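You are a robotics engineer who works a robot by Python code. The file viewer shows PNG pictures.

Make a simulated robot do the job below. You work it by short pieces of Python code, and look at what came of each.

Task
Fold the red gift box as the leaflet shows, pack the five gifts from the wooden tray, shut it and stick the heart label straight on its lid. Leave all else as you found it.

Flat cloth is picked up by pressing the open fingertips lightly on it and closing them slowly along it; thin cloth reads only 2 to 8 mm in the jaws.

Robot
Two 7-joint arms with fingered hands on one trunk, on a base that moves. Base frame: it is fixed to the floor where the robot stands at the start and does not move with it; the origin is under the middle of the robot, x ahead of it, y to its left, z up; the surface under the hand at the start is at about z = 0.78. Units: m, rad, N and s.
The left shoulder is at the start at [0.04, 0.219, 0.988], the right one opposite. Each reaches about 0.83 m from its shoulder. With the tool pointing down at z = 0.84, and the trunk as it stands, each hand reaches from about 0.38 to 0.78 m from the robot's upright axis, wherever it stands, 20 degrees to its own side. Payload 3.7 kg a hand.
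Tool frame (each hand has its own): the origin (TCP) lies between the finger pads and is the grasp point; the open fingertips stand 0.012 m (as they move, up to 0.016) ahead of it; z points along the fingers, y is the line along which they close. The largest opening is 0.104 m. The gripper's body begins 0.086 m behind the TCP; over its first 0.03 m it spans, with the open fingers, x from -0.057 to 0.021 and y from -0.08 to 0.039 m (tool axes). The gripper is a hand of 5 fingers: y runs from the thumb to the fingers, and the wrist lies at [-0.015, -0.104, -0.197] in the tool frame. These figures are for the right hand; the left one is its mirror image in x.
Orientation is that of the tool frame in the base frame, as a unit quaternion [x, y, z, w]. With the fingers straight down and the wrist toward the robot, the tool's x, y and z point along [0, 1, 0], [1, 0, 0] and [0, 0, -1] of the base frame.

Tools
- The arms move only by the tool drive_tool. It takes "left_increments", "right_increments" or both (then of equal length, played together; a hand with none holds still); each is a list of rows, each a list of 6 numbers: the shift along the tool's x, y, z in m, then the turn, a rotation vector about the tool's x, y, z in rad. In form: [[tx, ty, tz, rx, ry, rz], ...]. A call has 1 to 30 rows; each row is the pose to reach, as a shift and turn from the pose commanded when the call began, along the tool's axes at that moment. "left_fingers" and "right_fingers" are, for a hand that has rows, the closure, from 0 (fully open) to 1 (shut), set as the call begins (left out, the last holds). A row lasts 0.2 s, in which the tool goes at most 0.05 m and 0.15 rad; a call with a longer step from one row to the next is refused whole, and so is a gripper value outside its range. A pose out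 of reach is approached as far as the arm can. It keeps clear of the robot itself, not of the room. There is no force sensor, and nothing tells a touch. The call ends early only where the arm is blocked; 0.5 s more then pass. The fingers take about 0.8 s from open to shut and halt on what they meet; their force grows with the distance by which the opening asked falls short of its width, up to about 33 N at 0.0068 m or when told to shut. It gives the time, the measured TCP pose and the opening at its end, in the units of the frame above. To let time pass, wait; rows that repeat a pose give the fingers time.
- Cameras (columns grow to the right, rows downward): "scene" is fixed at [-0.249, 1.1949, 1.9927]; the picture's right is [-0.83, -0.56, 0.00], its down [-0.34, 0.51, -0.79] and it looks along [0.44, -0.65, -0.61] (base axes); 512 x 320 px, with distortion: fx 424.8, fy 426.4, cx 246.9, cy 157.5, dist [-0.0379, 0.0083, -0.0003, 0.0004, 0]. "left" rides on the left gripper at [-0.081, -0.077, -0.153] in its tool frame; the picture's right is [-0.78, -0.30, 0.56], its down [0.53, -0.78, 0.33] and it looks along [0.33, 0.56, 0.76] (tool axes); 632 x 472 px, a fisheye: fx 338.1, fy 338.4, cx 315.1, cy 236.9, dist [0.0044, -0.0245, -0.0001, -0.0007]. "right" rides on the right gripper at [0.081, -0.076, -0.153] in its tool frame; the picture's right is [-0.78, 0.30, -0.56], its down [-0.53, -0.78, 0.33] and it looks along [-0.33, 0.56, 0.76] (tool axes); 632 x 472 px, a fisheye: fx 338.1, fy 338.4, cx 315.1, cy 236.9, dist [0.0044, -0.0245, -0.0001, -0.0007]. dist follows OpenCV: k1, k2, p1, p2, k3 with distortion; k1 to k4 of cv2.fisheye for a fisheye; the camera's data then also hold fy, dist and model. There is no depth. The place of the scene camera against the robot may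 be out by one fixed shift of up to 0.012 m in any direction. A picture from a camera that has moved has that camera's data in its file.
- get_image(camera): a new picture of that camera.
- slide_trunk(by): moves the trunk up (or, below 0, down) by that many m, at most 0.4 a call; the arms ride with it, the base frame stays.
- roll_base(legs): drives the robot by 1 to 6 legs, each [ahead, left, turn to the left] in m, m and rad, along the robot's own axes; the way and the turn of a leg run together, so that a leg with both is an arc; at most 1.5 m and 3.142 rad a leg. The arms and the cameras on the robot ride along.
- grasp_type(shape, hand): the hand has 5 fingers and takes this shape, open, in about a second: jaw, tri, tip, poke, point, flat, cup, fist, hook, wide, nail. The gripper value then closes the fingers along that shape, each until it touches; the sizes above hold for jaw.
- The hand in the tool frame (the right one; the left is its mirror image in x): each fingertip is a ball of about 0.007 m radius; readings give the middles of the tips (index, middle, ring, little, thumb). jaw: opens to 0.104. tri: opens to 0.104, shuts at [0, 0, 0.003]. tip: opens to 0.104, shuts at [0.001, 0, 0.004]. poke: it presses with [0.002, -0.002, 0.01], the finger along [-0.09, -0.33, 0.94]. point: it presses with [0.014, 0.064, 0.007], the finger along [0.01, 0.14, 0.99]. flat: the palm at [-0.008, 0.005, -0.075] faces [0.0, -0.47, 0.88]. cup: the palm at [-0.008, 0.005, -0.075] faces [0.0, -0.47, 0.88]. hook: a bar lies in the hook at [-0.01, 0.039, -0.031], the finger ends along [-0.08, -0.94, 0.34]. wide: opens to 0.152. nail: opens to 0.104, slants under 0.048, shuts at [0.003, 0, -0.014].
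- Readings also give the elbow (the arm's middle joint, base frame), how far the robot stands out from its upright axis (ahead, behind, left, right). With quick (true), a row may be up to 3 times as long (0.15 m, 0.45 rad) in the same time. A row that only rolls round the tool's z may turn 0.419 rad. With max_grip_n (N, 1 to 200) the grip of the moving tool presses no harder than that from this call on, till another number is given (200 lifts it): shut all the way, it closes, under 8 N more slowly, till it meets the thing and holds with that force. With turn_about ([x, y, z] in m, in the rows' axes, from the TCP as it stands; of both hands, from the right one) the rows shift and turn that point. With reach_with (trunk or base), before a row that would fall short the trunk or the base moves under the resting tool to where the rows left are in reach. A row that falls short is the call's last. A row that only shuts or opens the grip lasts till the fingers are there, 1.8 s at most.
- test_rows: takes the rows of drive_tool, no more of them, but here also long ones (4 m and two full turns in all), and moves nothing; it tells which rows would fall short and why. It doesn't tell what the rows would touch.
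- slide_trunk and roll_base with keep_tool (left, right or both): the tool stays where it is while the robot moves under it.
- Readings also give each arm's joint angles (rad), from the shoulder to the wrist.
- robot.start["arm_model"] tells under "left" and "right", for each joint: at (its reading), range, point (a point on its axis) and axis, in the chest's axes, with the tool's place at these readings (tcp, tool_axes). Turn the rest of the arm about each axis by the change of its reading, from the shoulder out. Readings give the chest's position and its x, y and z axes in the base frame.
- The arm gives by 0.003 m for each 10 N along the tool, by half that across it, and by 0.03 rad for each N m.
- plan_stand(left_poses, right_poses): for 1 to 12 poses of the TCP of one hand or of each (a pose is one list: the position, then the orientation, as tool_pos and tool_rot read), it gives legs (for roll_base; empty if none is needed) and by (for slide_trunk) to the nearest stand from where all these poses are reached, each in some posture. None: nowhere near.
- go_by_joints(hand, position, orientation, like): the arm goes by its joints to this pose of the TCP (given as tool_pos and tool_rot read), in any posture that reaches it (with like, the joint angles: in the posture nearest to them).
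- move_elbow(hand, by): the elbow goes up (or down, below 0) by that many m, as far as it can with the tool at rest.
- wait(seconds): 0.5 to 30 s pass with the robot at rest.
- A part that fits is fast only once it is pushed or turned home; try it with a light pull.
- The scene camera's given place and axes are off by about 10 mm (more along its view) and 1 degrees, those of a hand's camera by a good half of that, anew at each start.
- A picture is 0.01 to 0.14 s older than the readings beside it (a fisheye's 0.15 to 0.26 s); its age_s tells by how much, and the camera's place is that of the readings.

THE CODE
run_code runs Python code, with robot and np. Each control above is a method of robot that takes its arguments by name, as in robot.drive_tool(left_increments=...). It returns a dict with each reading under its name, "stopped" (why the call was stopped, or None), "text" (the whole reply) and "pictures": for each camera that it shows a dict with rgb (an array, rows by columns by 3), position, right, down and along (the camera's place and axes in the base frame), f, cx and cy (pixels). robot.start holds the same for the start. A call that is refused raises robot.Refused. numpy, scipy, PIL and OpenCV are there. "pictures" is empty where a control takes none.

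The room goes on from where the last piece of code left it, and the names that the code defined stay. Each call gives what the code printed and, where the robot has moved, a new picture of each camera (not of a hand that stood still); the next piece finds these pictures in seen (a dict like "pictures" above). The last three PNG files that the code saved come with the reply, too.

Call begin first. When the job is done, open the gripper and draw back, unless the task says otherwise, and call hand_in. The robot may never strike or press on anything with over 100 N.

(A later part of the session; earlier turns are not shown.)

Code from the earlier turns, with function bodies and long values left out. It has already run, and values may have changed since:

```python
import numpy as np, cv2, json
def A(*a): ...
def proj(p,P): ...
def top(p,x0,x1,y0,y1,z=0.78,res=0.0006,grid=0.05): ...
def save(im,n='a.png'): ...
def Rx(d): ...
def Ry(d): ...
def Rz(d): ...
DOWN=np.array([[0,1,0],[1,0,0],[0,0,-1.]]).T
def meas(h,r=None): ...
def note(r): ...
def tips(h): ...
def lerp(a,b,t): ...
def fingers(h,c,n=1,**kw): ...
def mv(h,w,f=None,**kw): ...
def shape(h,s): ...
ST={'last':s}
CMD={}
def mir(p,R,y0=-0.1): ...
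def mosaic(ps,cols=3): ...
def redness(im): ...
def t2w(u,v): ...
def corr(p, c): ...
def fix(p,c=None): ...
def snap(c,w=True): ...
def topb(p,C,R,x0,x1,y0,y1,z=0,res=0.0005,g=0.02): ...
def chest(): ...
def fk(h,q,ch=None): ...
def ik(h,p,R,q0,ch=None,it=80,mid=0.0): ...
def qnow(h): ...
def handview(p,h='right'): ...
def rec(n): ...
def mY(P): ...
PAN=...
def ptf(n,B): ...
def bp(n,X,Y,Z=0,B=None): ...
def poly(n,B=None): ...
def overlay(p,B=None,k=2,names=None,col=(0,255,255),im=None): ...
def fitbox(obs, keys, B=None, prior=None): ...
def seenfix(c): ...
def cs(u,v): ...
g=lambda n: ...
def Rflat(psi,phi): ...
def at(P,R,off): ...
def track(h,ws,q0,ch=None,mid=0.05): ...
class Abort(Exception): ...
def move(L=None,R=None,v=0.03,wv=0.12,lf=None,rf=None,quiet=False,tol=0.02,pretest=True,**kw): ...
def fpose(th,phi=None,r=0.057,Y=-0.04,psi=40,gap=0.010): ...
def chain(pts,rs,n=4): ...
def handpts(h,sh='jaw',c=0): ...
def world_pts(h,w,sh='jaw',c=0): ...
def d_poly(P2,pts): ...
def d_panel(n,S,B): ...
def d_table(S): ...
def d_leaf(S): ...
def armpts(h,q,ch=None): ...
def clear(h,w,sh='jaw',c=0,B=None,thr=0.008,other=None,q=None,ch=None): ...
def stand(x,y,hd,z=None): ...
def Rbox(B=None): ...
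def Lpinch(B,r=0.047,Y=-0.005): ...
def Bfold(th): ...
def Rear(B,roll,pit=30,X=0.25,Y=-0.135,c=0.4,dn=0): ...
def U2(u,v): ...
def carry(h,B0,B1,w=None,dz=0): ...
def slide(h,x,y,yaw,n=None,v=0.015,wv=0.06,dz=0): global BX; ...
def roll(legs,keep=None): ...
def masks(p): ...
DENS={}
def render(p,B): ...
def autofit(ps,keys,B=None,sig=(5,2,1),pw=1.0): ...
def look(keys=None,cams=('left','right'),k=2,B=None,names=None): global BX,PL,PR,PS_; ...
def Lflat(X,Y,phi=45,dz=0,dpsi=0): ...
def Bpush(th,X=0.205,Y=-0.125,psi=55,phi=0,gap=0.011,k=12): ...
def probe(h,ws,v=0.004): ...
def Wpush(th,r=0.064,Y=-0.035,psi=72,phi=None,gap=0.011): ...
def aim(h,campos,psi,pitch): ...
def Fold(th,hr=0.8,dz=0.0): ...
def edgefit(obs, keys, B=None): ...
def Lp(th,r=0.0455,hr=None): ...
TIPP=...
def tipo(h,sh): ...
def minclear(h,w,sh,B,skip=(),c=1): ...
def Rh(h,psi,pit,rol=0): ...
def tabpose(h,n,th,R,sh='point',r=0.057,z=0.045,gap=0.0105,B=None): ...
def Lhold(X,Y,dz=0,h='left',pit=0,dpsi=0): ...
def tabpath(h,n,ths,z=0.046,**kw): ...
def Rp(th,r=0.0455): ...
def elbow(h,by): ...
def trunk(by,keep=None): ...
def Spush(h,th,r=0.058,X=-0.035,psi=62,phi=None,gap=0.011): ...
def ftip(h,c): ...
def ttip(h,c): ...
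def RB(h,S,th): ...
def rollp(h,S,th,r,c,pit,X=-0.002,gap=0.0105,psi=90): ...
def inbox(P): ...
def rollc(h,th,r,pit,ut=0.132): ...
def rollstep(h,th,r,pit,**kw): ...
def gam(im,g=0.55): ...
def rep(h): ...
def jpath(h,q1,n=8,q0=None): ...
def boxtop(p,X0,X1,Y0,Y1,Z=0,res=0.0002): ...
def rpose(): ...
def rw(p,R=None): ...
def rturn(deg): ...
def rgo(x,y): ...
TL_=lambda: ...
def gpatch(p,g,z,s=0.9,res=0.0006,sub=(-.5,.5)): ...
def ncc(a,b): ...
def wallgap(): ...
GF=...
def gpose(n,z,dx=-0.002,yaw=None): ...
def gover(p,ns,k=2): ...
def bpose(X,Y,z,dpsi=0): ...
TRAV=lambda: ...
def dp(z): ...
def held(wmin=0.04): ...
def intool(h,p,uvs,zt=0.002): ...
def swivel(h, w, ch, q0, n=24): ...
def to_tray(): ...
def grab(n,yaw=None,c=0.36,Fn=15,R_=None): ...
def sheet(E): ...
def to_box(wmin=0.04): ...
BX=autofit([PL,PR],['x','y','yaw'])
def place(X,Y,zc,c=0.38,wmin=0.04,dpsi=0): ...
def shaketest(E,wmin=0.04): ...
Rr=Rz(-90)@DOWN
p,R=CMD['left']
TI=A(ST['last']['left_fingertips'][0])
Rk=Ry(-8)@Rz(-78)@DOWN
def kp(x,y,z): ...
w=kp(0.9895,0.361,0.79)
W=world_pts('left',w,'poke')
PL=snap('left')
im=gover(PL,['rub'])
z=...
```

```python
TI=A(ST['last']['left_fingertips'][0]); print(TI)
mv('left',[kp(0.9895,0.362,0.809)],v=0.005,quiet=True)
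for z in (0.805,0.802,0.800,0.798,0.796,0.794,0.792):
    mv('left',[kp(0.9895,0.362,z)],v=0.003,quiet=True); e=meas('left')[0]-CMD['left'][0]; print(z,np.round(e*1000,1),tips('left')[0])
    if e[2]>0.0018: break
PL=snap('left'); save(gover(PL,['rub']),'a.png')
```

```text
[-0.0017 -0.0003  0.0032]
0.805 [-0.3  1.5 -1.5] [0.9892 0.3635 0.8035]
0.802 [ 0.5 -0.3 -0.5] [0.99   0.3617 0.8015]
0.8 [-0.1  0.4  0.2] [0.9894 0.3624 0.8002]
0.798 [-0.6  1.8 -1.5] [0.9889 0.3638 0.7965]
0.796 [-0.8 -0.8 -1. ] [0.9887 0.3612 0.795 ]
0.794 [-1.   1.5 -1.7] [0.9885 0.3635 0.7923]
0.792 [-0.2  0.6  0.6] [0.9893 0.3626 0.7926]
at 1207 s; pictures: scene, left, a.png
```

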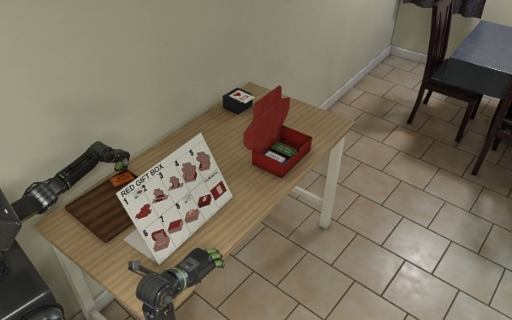

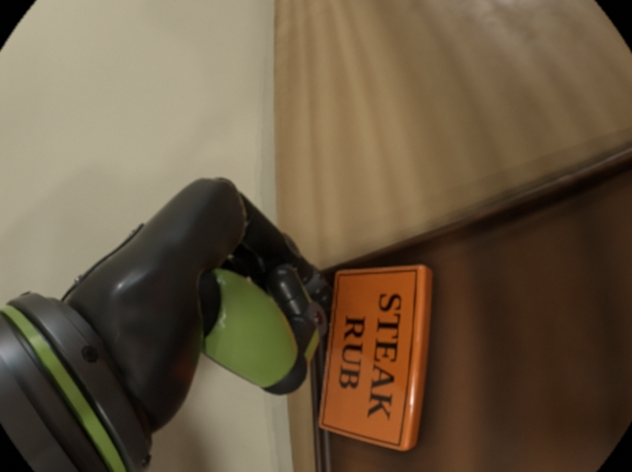

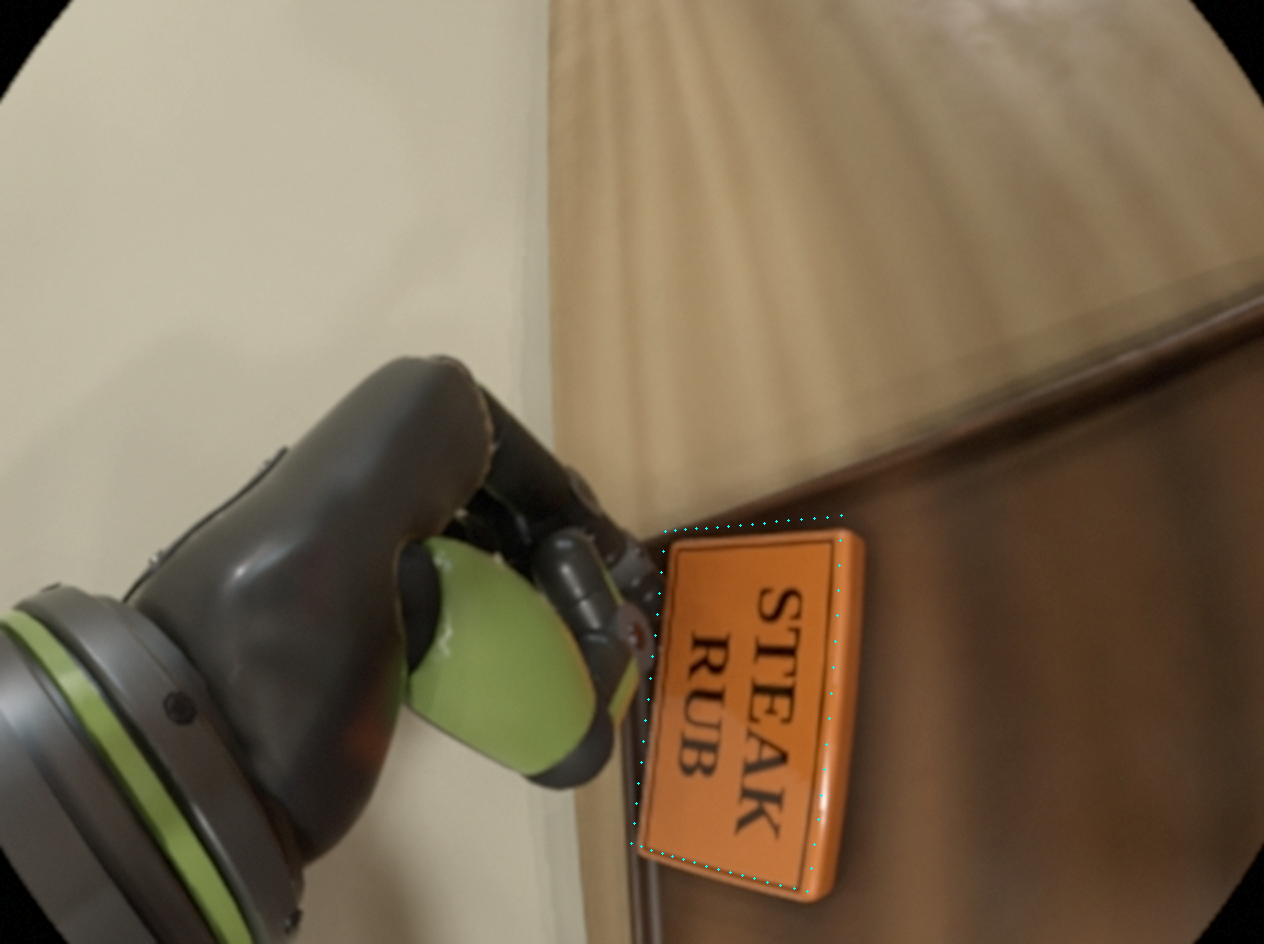

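```python
mv('left',[kp(0.9895,0.362,0.795),kp(0.972,0.369,0.795),kp(0.955,0.380,0.795),kp(0.942,0.395,0.795)],v=0.004)
PL=snap('left'); save(gam(top(PL,0.85,1.05,0.32,0.52,z=0.795,res=0.00025,grid=0.01),0.7),'b.png')
```

```text
left pos [0.9414 0.396  0.7982] err mm [-1.9  0.9 -0.2] ang [ 0.  0. -0.] w 0.0 q [ 0.72  0.74 -0.39  1.13  0.44 -1.13  0.39] el [0.94 0.79 0.97]
at 1212 s; pictures: scene, left, b.png
```

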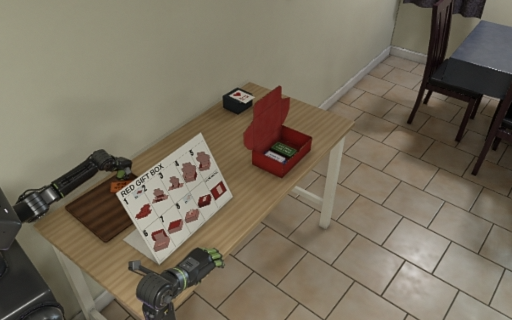

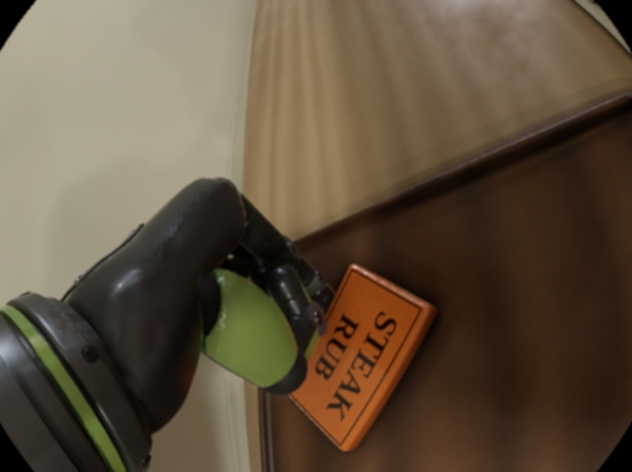

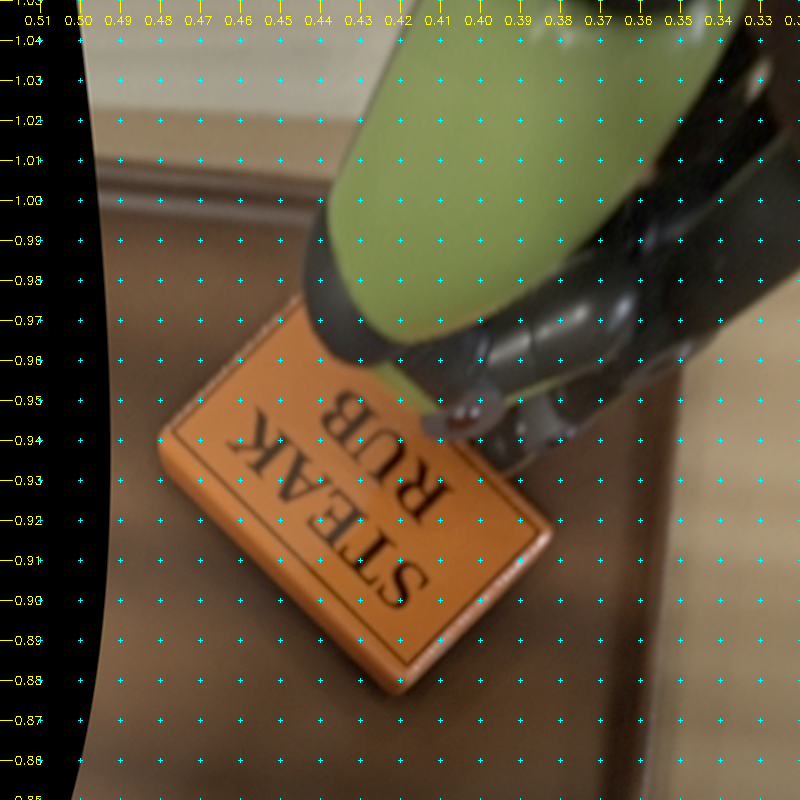

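```python
mv('left',[kp(0.944,0.392,0.795),kp(0.934,0.384,0.795),kp(0.916,0.405,0.795),kp(0.903,0.430,0.795),kp(0.895,0.455,0.795)],v=0.005)
p,R=CMD['left']
mv('left',[(p+A(0,-0.006,0),R),(p+A(0,-0.006,0.05),R)],v=0.01,quiet=True)
shape('left','tri')
mv('left',[(A(0.905,0.45,0.86),Rz(-90)@DOWN)],f=0.0,v=0.012,quiet=True); note(robot.wait(seconds=0.5))
PL=snap('left'); save(gam(top(PL,0.82,1.02,0.38,0.58,z=0.795,res=0.00025,grid=0.01),0.7),'b.png'); print(ST['last']['left_elbow'])
```

```text
left pos [0.8956 0.4556 0.7983] err mm [-0.7  0.5 -0.1] ang [ 0.  0. -0.] w 0.0 q [ 0.51  0.79 -0.35  1.52  0.39 -1.29  0.59] el [0.96 0.83 0.94]
[0.9828, 0.8317, 0.9696]
at 1222 s; pictures: scene, left, b.png
```

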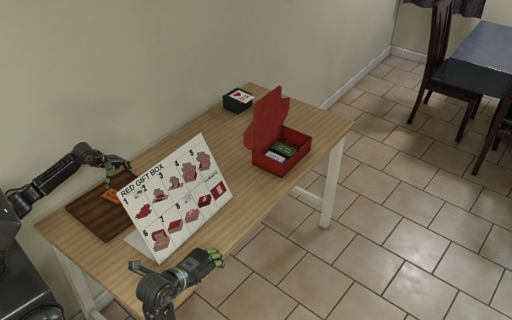

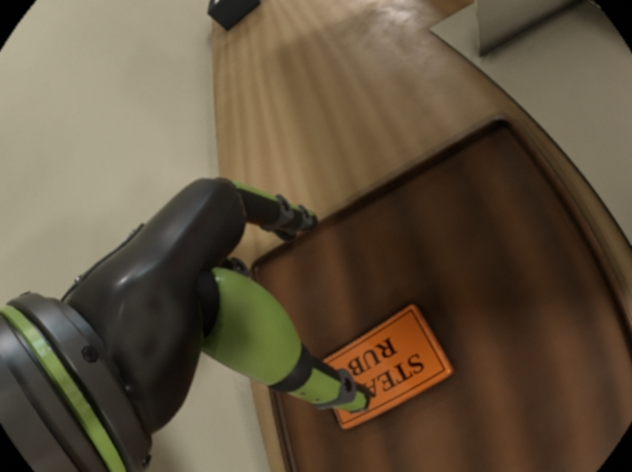

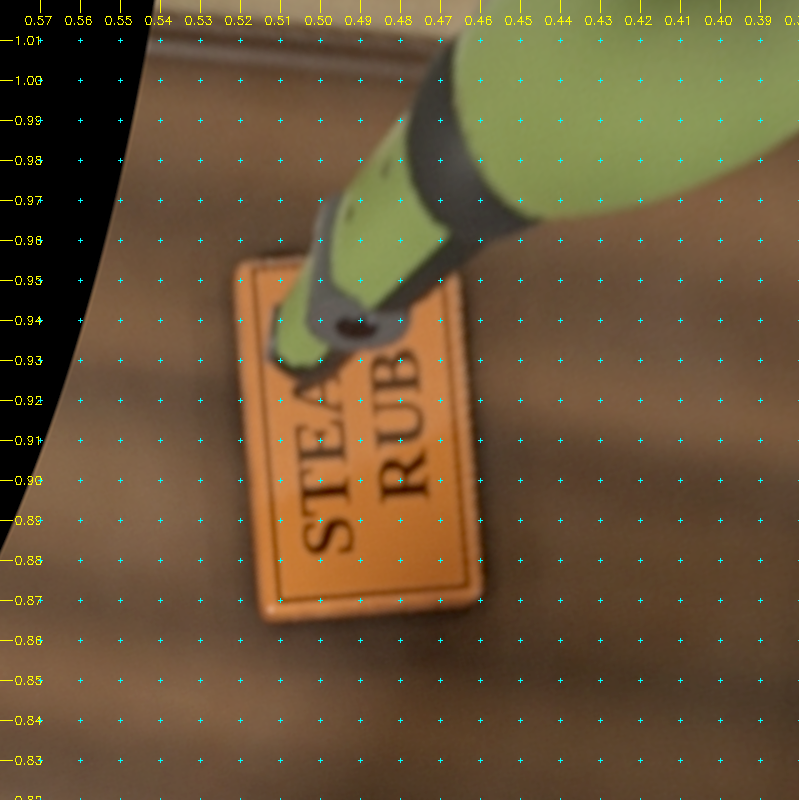

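```python
roll([[0,-0.03,0]],keep='left'); roll([[0,0,0.2]],keep='left'); wallgap()
GF['rub']=[0.9125,0.490,4.3,0.088,0.055,0.795]
mv('left',[gpose('rub',0.825,0)],f=0.35,v=0.012,quiet=True); wallgap()
PL=snap('left'); save(gover(PL,['rub']),'b.png')
E=grab('rub',c=0.36)
shaketest(E)
```

```text
robot [0.5346, 1.0917, -1.769] None []
left pos [0.9045 0.4504 0.8586] err mm [-0.5  0.4 -1.4] ang [-0.2  0.1 -0.1] w 0.0976 q [ 0.58  0.91 -0.21  1.41  0.8  -1.25  0.2 ] el [0.96 0.83 0.98]
robot [0.5364, 1.0911, -1.567] None []
left pos [0.9029 0.45   0.8589] err mm [-1.6 -0.4  0.3] ang [ 0.2 -0.  -0.2] w 0.0976 q [ 0.87  0.62 -0.41  1.2   0.7  -1.25  0.09] el [0.93 0.84 0.98]
elbow [0.929 0.838 0.98 ] left extent x 1.007
elbow [0.949 0.883 0.951] left extent x 1.025
0.798 err z 0.5 [0.7945 0.7943 0.7957]
0.796 err z 1.5 [0.7937 0.7935 0.7945]
0.7945 err z 2.7 [0.7935 0.7945 0.7942]
w 0.0511 [[-0.0087, 0.0308, 0.0037], [0.0088, 0.032, 0.0041], [0.0006, -0.0349, 0.0021]]
w 0.0494 [[-0.0087, 0.0308, 0.0037], [0.0094, 0.0308, 0.0042], [-0.0002, -0.0335, 0.0033]]
elbow [0.947 0.879 0.95 ] left extent x 1.023
  w 0.0494
robot [0.5308, 1.1921, -1.572] None []
  w 0.0491
robot [0.5331, 1.0878, -1.572] None []
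  w 0.0488
  w 0.049
at 1250 s; pictures: scene, right, left, b.png, a.png
```

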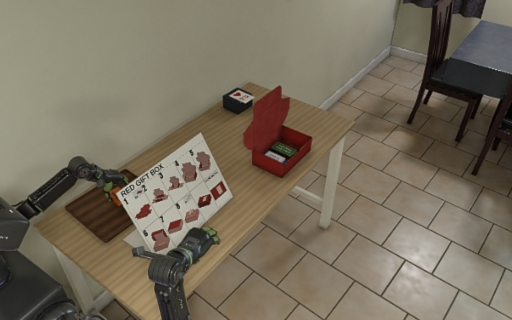

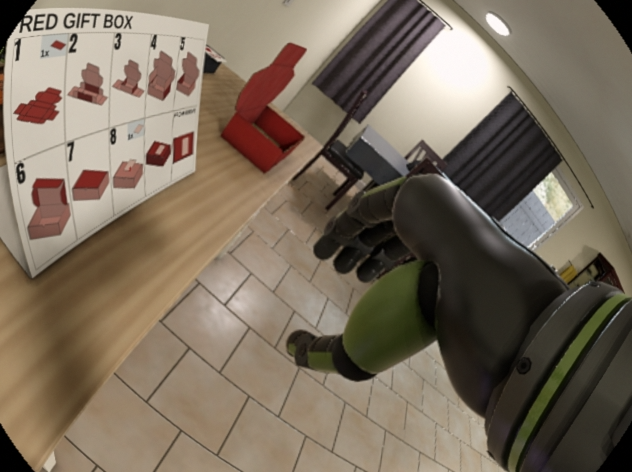

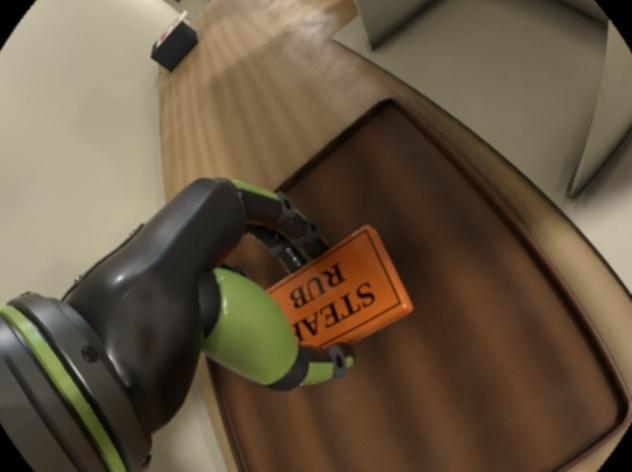

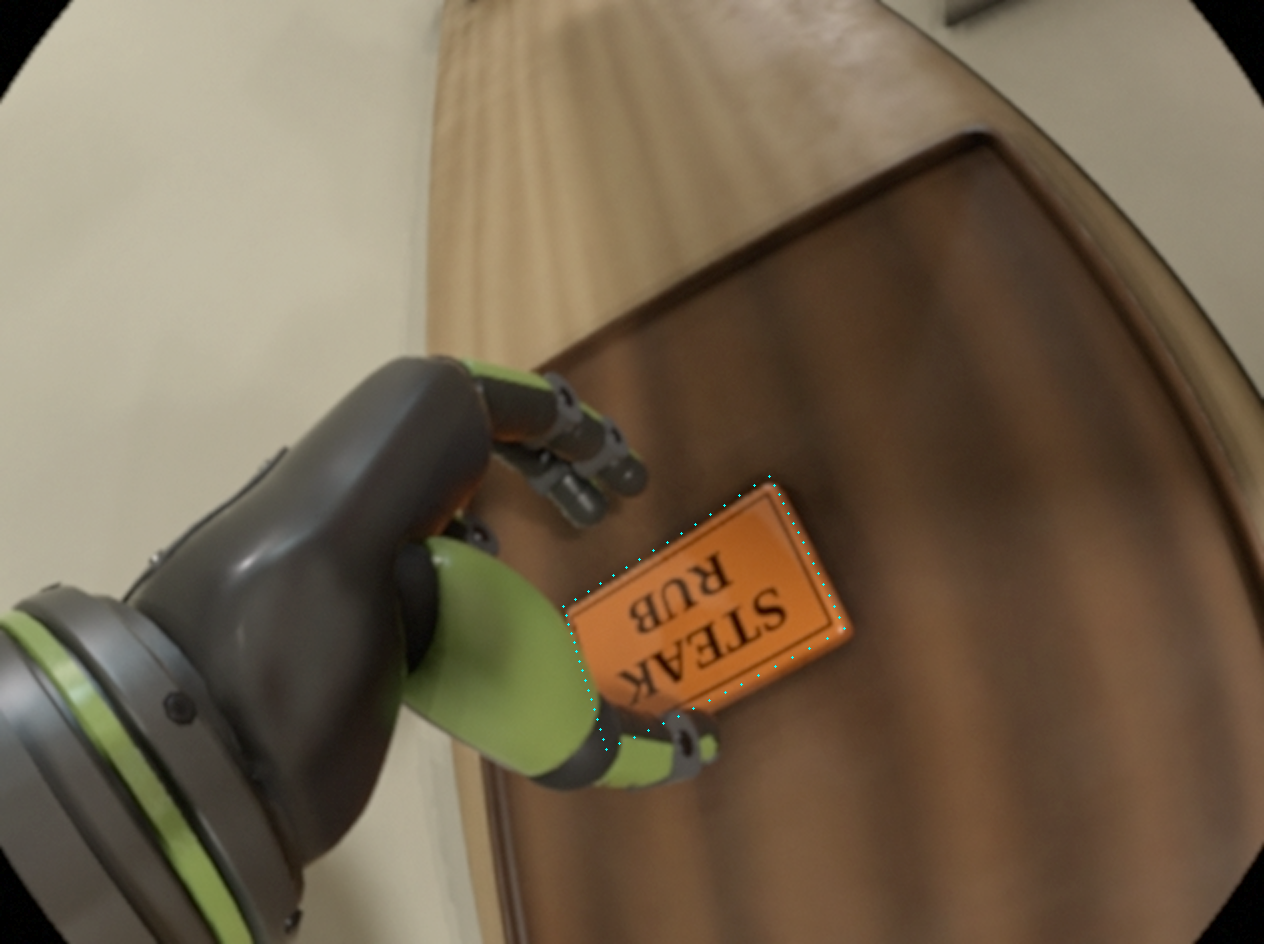

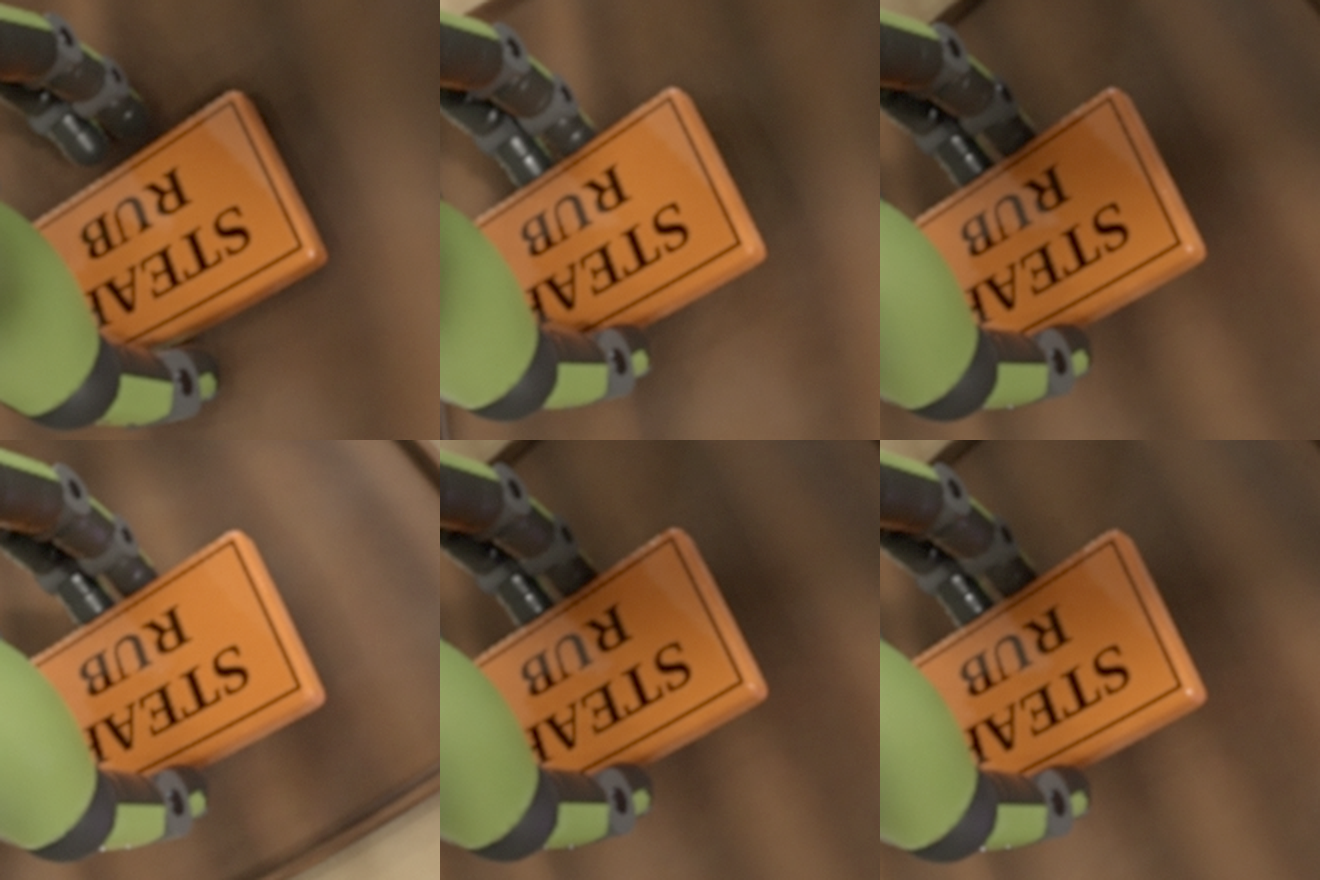

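```python
to_box()
mv('left',[bpose(-0.02,-0.035,0.91)],v=0.02,wv=0.06,quiet=True); held()
PL=snap('left'); PR=snap('right'); Bf=autofit([PL,PR],['x','y','yaw'])
assert abs(Bf['x']-BX['x'])<0.004 and abs(Bf['y']-BX['y'])<0.004
place(0.010,-0.035,0.8135,c=0.39)
```

```text
elbow [0.972 0.887 0.974] left extent x 1.048
  w 0.049
robot [0.4775, 1.3999, -1.567] None []
  w 0.049
robot [-0.2389, 1.3759, -1.557] None []
  w 0.049
  w 0.049
robot [-0.2421, 1.3734, -0.532] None []
  w 0.049
robot [-0.0927, -0.0023, -0.543] None []
  w 0.049
  w 0.049
fit x=0.4835 y=-0.1255 yaw=-2.6(0.1)
m-IR:9
  w 0.049
0.8175 err z 0.0
0.8155 err z -1.1
0.8135 err z -0.3
0.8120 err z 1.0
0.8105 err z 2.3
w 0.0643
at 1287 s; pictures: scene, right, left, a.png
```

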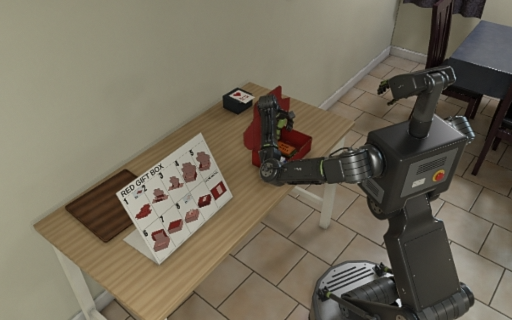

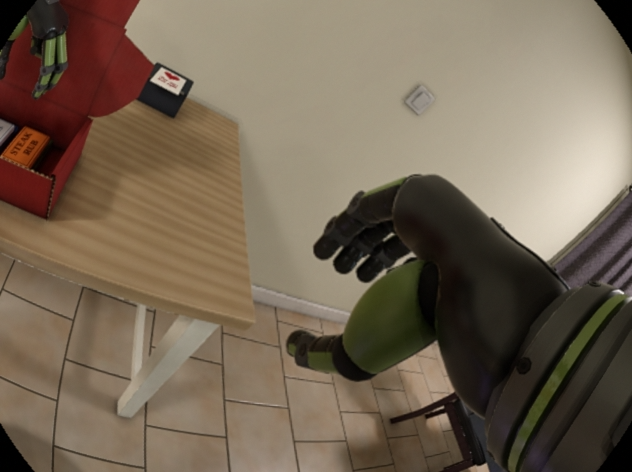

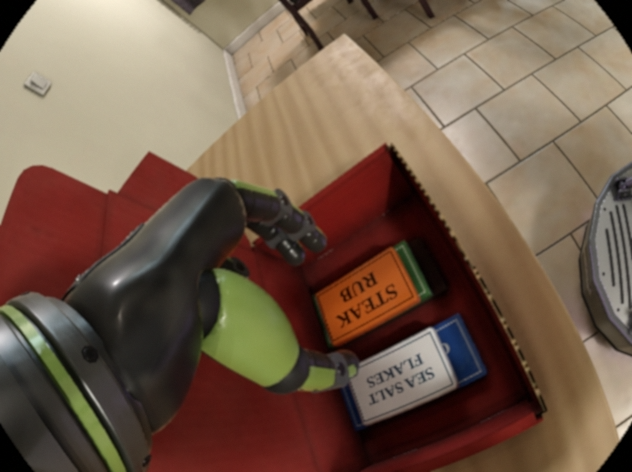

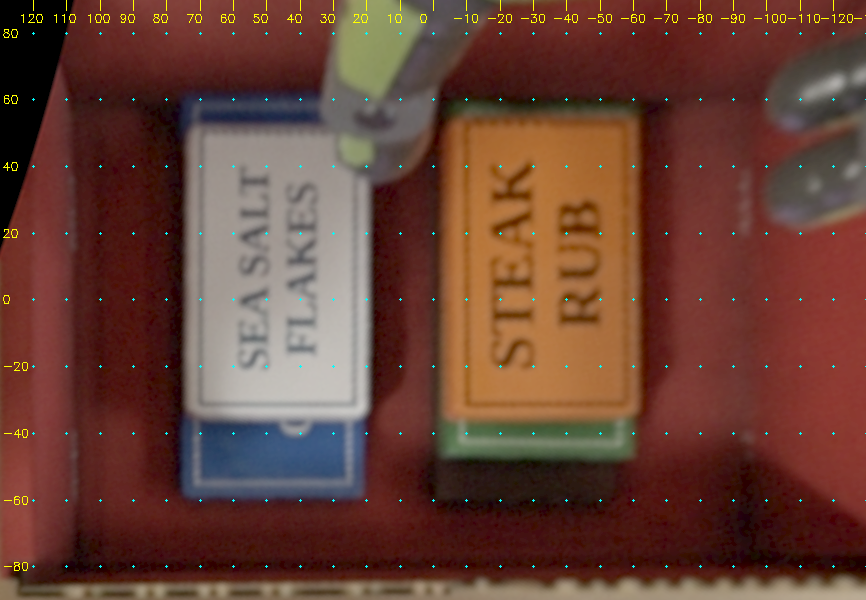

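```python
print(TIPP)
mv('left',[bpose(-0.04,0.03,0.96),rw((0.42,0.30,1.0),Rz(-15)@Ry(-10)@DOWN)],v=0.025,quiet=True)
rgo(-0.17,-0.10); rturn(-2.6); trunk(0.08)
shape('left','tri'); shape('right','tri')
move(L=[rw((0.52,0.17,1.06),Rz(-10)@Ry(-30)@DOWN)],R=[rw((0.52,-0.17,1.06),Rz(10)@Ry(-30)@DOWN)],v=0.03)
ps=look(['x','y','yaw','B','lid','flap','eL','eR'],cams=('left','right'))
```

```text
{'point': array([0.014, 0.064, 0.002]), 'poke': array([0.002, 0.002, 0.005]), 'flat': array([-0.011,  0.108, -0.019]), 'jaw': array([-0.003,  0.005,  0.007])}
robot [-0.1704, -0.1023, -0.545] None []
robot [-0.1722, -0.1041, -0.04] None []
chest [-0.1685, -0.0999, 1.2135] None
left pos [0.3554 0.044  1.061 ] err mm [ 1.3 -1.   1. ] ang [-0.  -0.  -0.2] w 0.0961 q [ 0.55  0.61 -0.43  2.26  0.31 -1.35  0.59] el [0.04 0.28 0.99]
right pos [ 0.3408 -0.2957  1.0606] err mm [ 0.3 -0.9  0.6] ang [0.  0.  0.1] w 0.095 q [ 0.41  0.24 -0.13  2.26  0.24 -1.44  0.17] el [-0.   -0.4   0.94]
fit x=0.4809 y=-0.1266 yaw=-2.2(0.1) B=90.5(0.5) lid=0.7(0.8) flap=-26.7(0.6) eL=-6.5(1.0) eR=-5.6(1.0)
at 1300 s; pictures: scene, right, left, a.png, b.png
```

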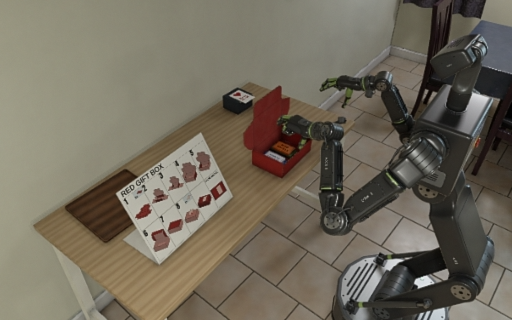

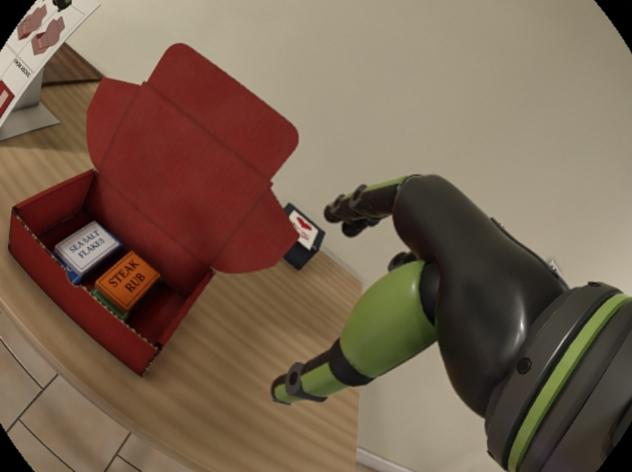

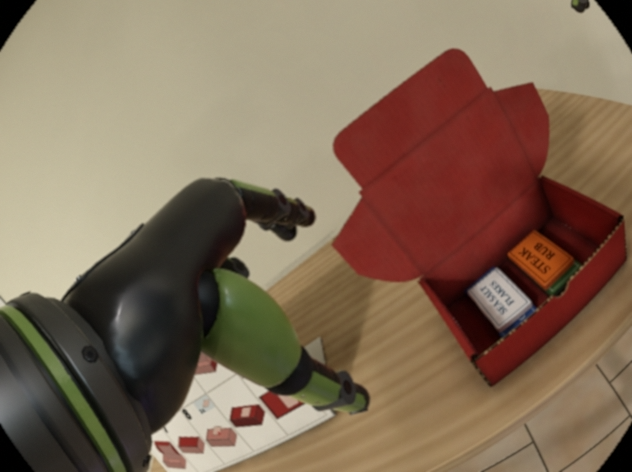

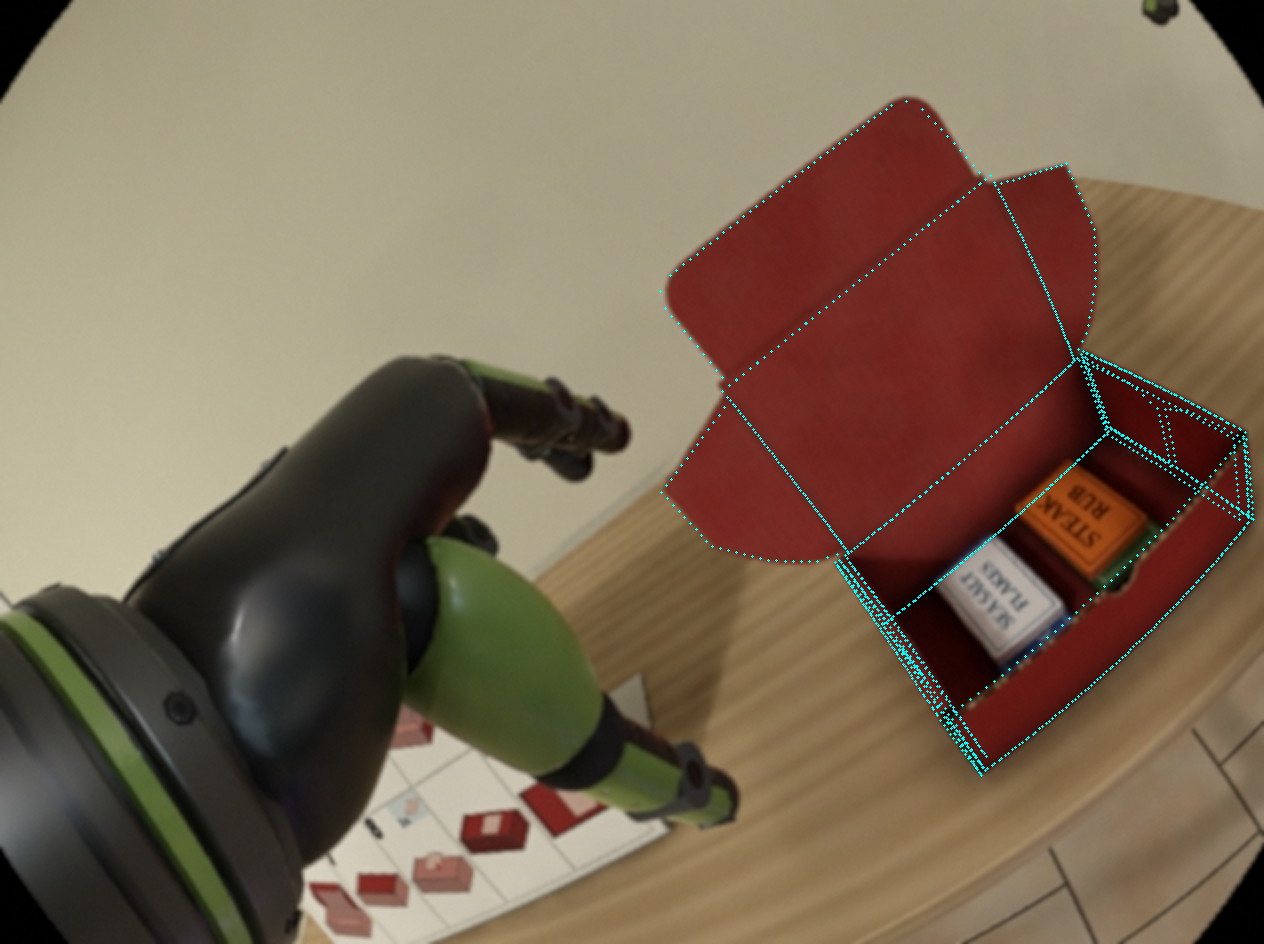

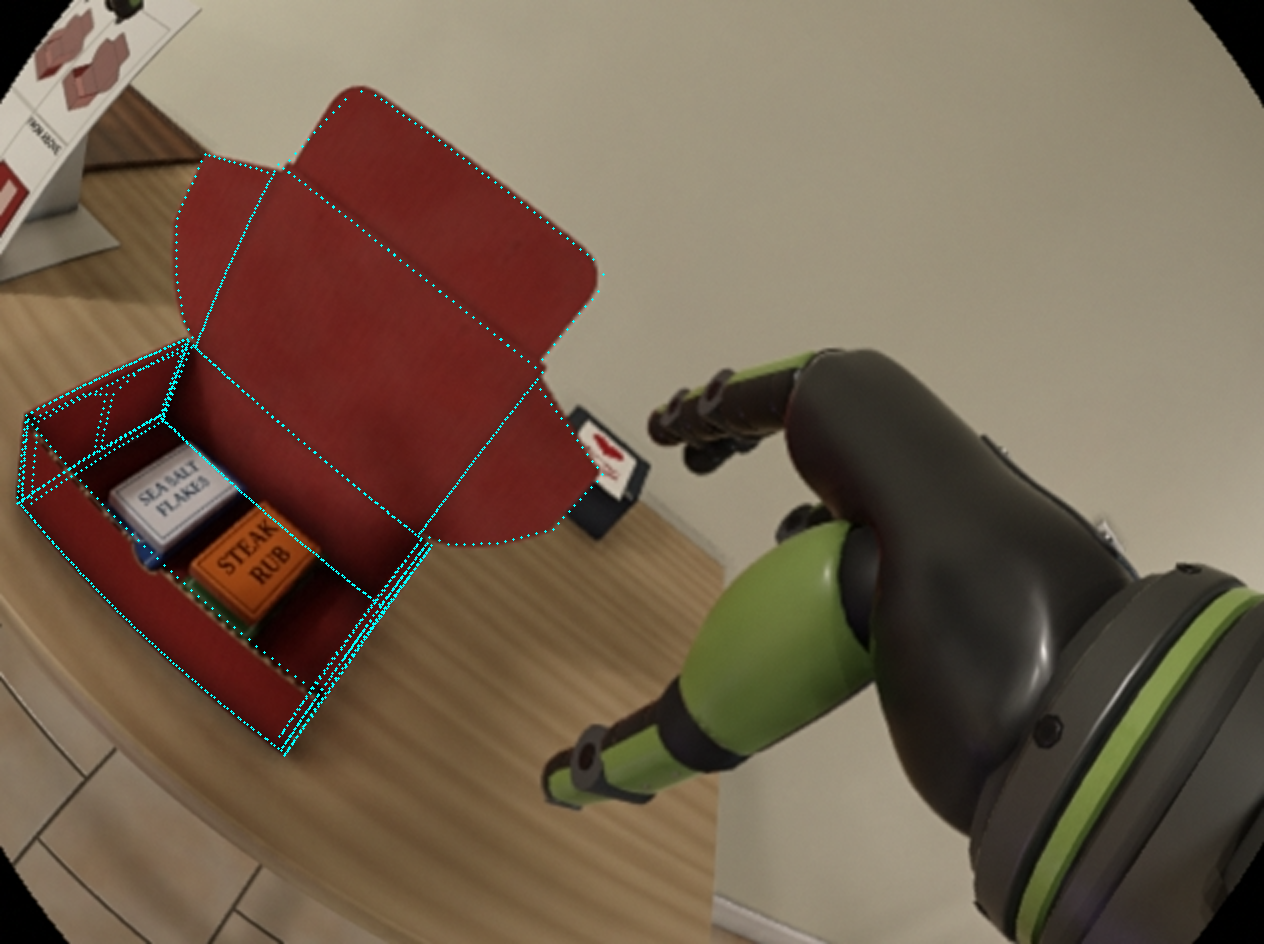

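```python
def setflap(Lf,hw=0.1045,rc=0.016,X0=0.3095):
    a=np.radians([0,30,60,90]); P=[(X0,-hw)]+[(X0+Lf-rc+rc*np.sin(t),-hw+rc-rc*np.cos(t)) for t in a]; P=P+[(x,-y) for x,y in P[::-1]]
    PAN['flap']=('lid',(X0,0),(1,0),P); Pn=A(P); DENS['flap']=np.vstack([np.linspace(a,b,max(1,int(np.linalg.norm(a-b)/0.02)),endpoint=False) for a,b in zip(Pn,np.roll(Pn,-1,0))])
PS_=snap('scene',False)
def cost(ps,B): return sum((((render(p,B)-masks(p)[0])*masks(p)[1])**2).sum() for p in ps)
for Lf in (0.060,0.063,0.066,0.069,0.072):
    setflap(Lf,0.1055); B=autofit([PL,PR,PS_],['x','y','yaw','B','lid','flap'],dict(BX,flap=0,eL=0,eR=0),sig=(2,1)); print(Lf,round(cost([PL,PR],B)),round(cost([PS_],B)))
```

```text
fit x=0.4809 y=-0.1267 yaw=-2.2(0.1) B=89.6(0.4) lid=-3.1(0.7) flap=-1.1(1.5)
0.06 8286 567
fit x=0.4810 y=-0.1267 yaw=-2.2(0.1) B=90.0(0.4) lid=-3.8(0.7) flap=-0.1(1.5)
0.063 7545 579
fit x=0.4807 y=-0.1266 yaw=-2.2(0.1) B=88.9(0.5) lid=-1.4(0.8) flap=-3.9(1.3)
0.066 6775 592
fit x=0.4809 y=-0.1267 yaw=-2.2(0.1) B=89.0(0.5) lid=-1.0(0.9) flap=0.0(1.2)
0.069 6560 578
fit x=0.4807 y=-0.1267 yaw=-2.2(0.1) B=88.8(0.5) lid=-1.3(0.7) flap=10.8(0.7)
0.072 6816 557
at 1302 s; pictures: none, as the robot has not moved
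```

```python
setflap(0.069,0.1055); BX=autofit([PL,PR,PS_],['x','y','yaw','B','lid','flap'],dict(BX,flap=0,eL=0,eR=0),sig=(2,1)); BX['F']=86
def fpinch(B,Y,rel,r=0.050):
    a=B['B']+B['lid']+B['flap']-90
    return at(bp('flap',0.3095+r,Y,-0.001,B),Rz(B['yaw'])@Ry(-(a+rel))@DOWN,(0,0,0.004))
TPK={'left':A(-0.0017,-0.0003,0.0032),'right':A(0.0017,-0.0003,0.0032)}
def earp(h,th,Xf=0.264,r=0.050,gap=0.0105,psi=0,pit=0,rol=15):
    n='eL' if h=='left' else 'eR'; sg=1 if h=='left' else -1
    return at(bp(n,Xf,sg*(0.1095+r),-gap,dict(BX,**{n:th})),Rz(BX['yaw']-sg*psi)@Rx(-sg*rol)@Ry(-pit)@DOWN,TPK[h])
for st in [(-0.10,-0.10,-2.6),(-0.05,-0.10,-2.6)]:
    ch=stand(*st); wl=fpinch(BX,0.055,12); ql,e=ik('left',wl[0],wl[1],A(0.9,0.6,-0.7,1.6,0.6,-1.5,0.5),ch=ch,mid=0.05); print(st,np.round(ql,2),e,np.round(fk('left',ql,ch)[2][3],2),clear('left',wl,'tri',1,q=ql,ch=ch))
    Lw=world_pts('left',wl,'tri',1); Lw['arm']=armpts('left',ql,ch); q=A(0.9,0.6,-0.7,1.6,0.6,-1.5,0.5)
    for th in (-15,0,30,60,80,100):
        w=earp('right',th); q,e=ik('right',w[0],w[1],q,ch=ch,mid=0.05); print('  ',th,np.round(w[1][:,2],2),np.round(q,2),round(e,3),clear('right',w,'poke',B=dict(BX,eR=max(th,0)),other=Lw,q=q,ch=ch))
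```

```text
fit x=0.4809 y=-0.1267 yaw=-2.2(0.1) B=89.0(0.5) lid=-1.0(0.9) flap=0.0(1.2)
(-0.1, -0.1, -2.6) [ 1.24  0.17 -0.88  1.27  0.42 -1.43  0.75] 9.370723807560698e-06 [0.25 0.14 1.12] i-flap:-2 m-flap:-2 t-flap:-3
   -15 [ 0.01  0.26 -0.97] [ 1.08  0.34 -0.67  1.04  0.76 -1.17  0.44] 0.0 t-eR:-2
   0 [ 0.01  0.26 -0.97] [ 1.06  0.4  -0.72  1.13  0.8  -1.17  0.5 ] 0.0 i-eR:3 t-eR:0
   30 [ 0.01  0.26 -0.97] [ 1.02  0.48 -0.77  1.29  0.81 -1.2   0.6 ] 0.0 i-eR:3 t-eR:0
   60 [ 0.01  0.26 -0.97] [ 1.01  0.52 -0.82  1.42  0.81 -1.22  0.71] 0.0 i-eR:2 t-eR:2
   80 [ 0.01  0.26 -0.97] [ 1.02  0.53 -0.88  1.47  0.81 -1.22  0.78] 0.0 i-eR:1 t-eR:5
   100 [ 0.01  0.26 -0.97] [ 1.05  0.51 -0.93  1.48  0.8  -1.22  0.84] 0.0 i-eR:-1
(-0.05, -0.1, -2.6) [ 1.18  0.24 -0.91  1.52  0.43 -1.57  0.85] 1.207456222415259e-05 [0.29 0.17 1.11] i-flap:-2 m-flap:-2 t-flap:-3
   -15 [ 0.01  0.26 -0.97] [ 0.95  0.46 -0.67  1.36  0.75 -1.26  0.58] 0.0 t-eR:-2
   0 [ 0.01  0.26 -0.97] [ 0.95  0.52 -0.72  1.43  0.79 -1.25  0.64] 0.0 i-eR:3 t-eR:0
   30 [ 0.01  0.26 -0.97] [ 0.93  0.6  -0.77  1.56  0.81 -1.25  0.73] 0.0 i-eR:3 t-eR:0
   60 [ 0.01  0.26 -0.97] [ 0.93  0.64 -0.83  1.67  0.8  -1.27  0.84] 0.0 i-eR:2 t-eR:2
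   80 [ 0.01  0.26 -0.97] [ 0.96  0.64 -0.89  1.71  0.79 -1.27  0.91] 0.0 i-eR:1 t-eR:5
   100 [ 0.01  0.26 -0.97] [ 0.99  0.62 -0.95  1.72  0.78 -1.27  0.97] 0.0 i-eR:-1
at 1302 s; pictures: none, as the robot has not moved
```

```python
EK=dict(Xf=0.269,r=0.048,pit=-8)
rgo(-0.08,-0.105)
shape('right','poke')
wl=fpinch(BX,0.055,12); wl0=(wl[0]+A(0,0,0.05),wl[1])
wr=earp('right',-18,**EK); wr0=(wr[0]+A(0,-0.01,0.05),wr[1])
for h,w,sh in (('left',wl0,'tri'),('right',wr0,'poke')):
    cur=CMD[h]; mid=(A(cur[0][0],w[0][1],w[0][2]+0.01),w[1])
    print(h,[clear(h,lerp(a,b,t),sh,0.65,thr=0.015) for a,b in ((cur,mid),(mid,w)) for t in (0.3,0.6,1)])
move(L=[(A(CMD['left'][0][0],wl0[0][1],wl0[0][2]+0.01),wl[1]),wl0],R=[(A(CMD['right'][0][0],wr0[0][1],wr0[0][2]+0.03),wr[1]),wr0],lf=0.65,v=0.025)
ps=look(None,cams=('left','right'))
```

```text
robot [-0.0759, -0.1033, -0.04] None []
left ['', '', '', '', '', '']
right ['', '', '', '', '', '']
left pos [ 0.5704 -0.075   1.1156] err mm [0.1 0.1 1.8] ang [ 0.  -0.1  0. ] w 0.0365 q [ 1.29  0.18 -0.82  1.38  0.44 -1.59  0.74] el [0.28 0.14 1.14]
right pos [ 0.5852 -0.2969  1.0203] err mm [ 1.  -1.7 -0.8] ang [-0.2  0.2 -0. ] w 0.0 q [ 1.12  0.2  -0.32  1.02  0.57 -1.53  0.29] el [ 0.24 -0.39  1.1 ]
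at 1312 s; pictures: scene, right, left, a.png, b.png
```

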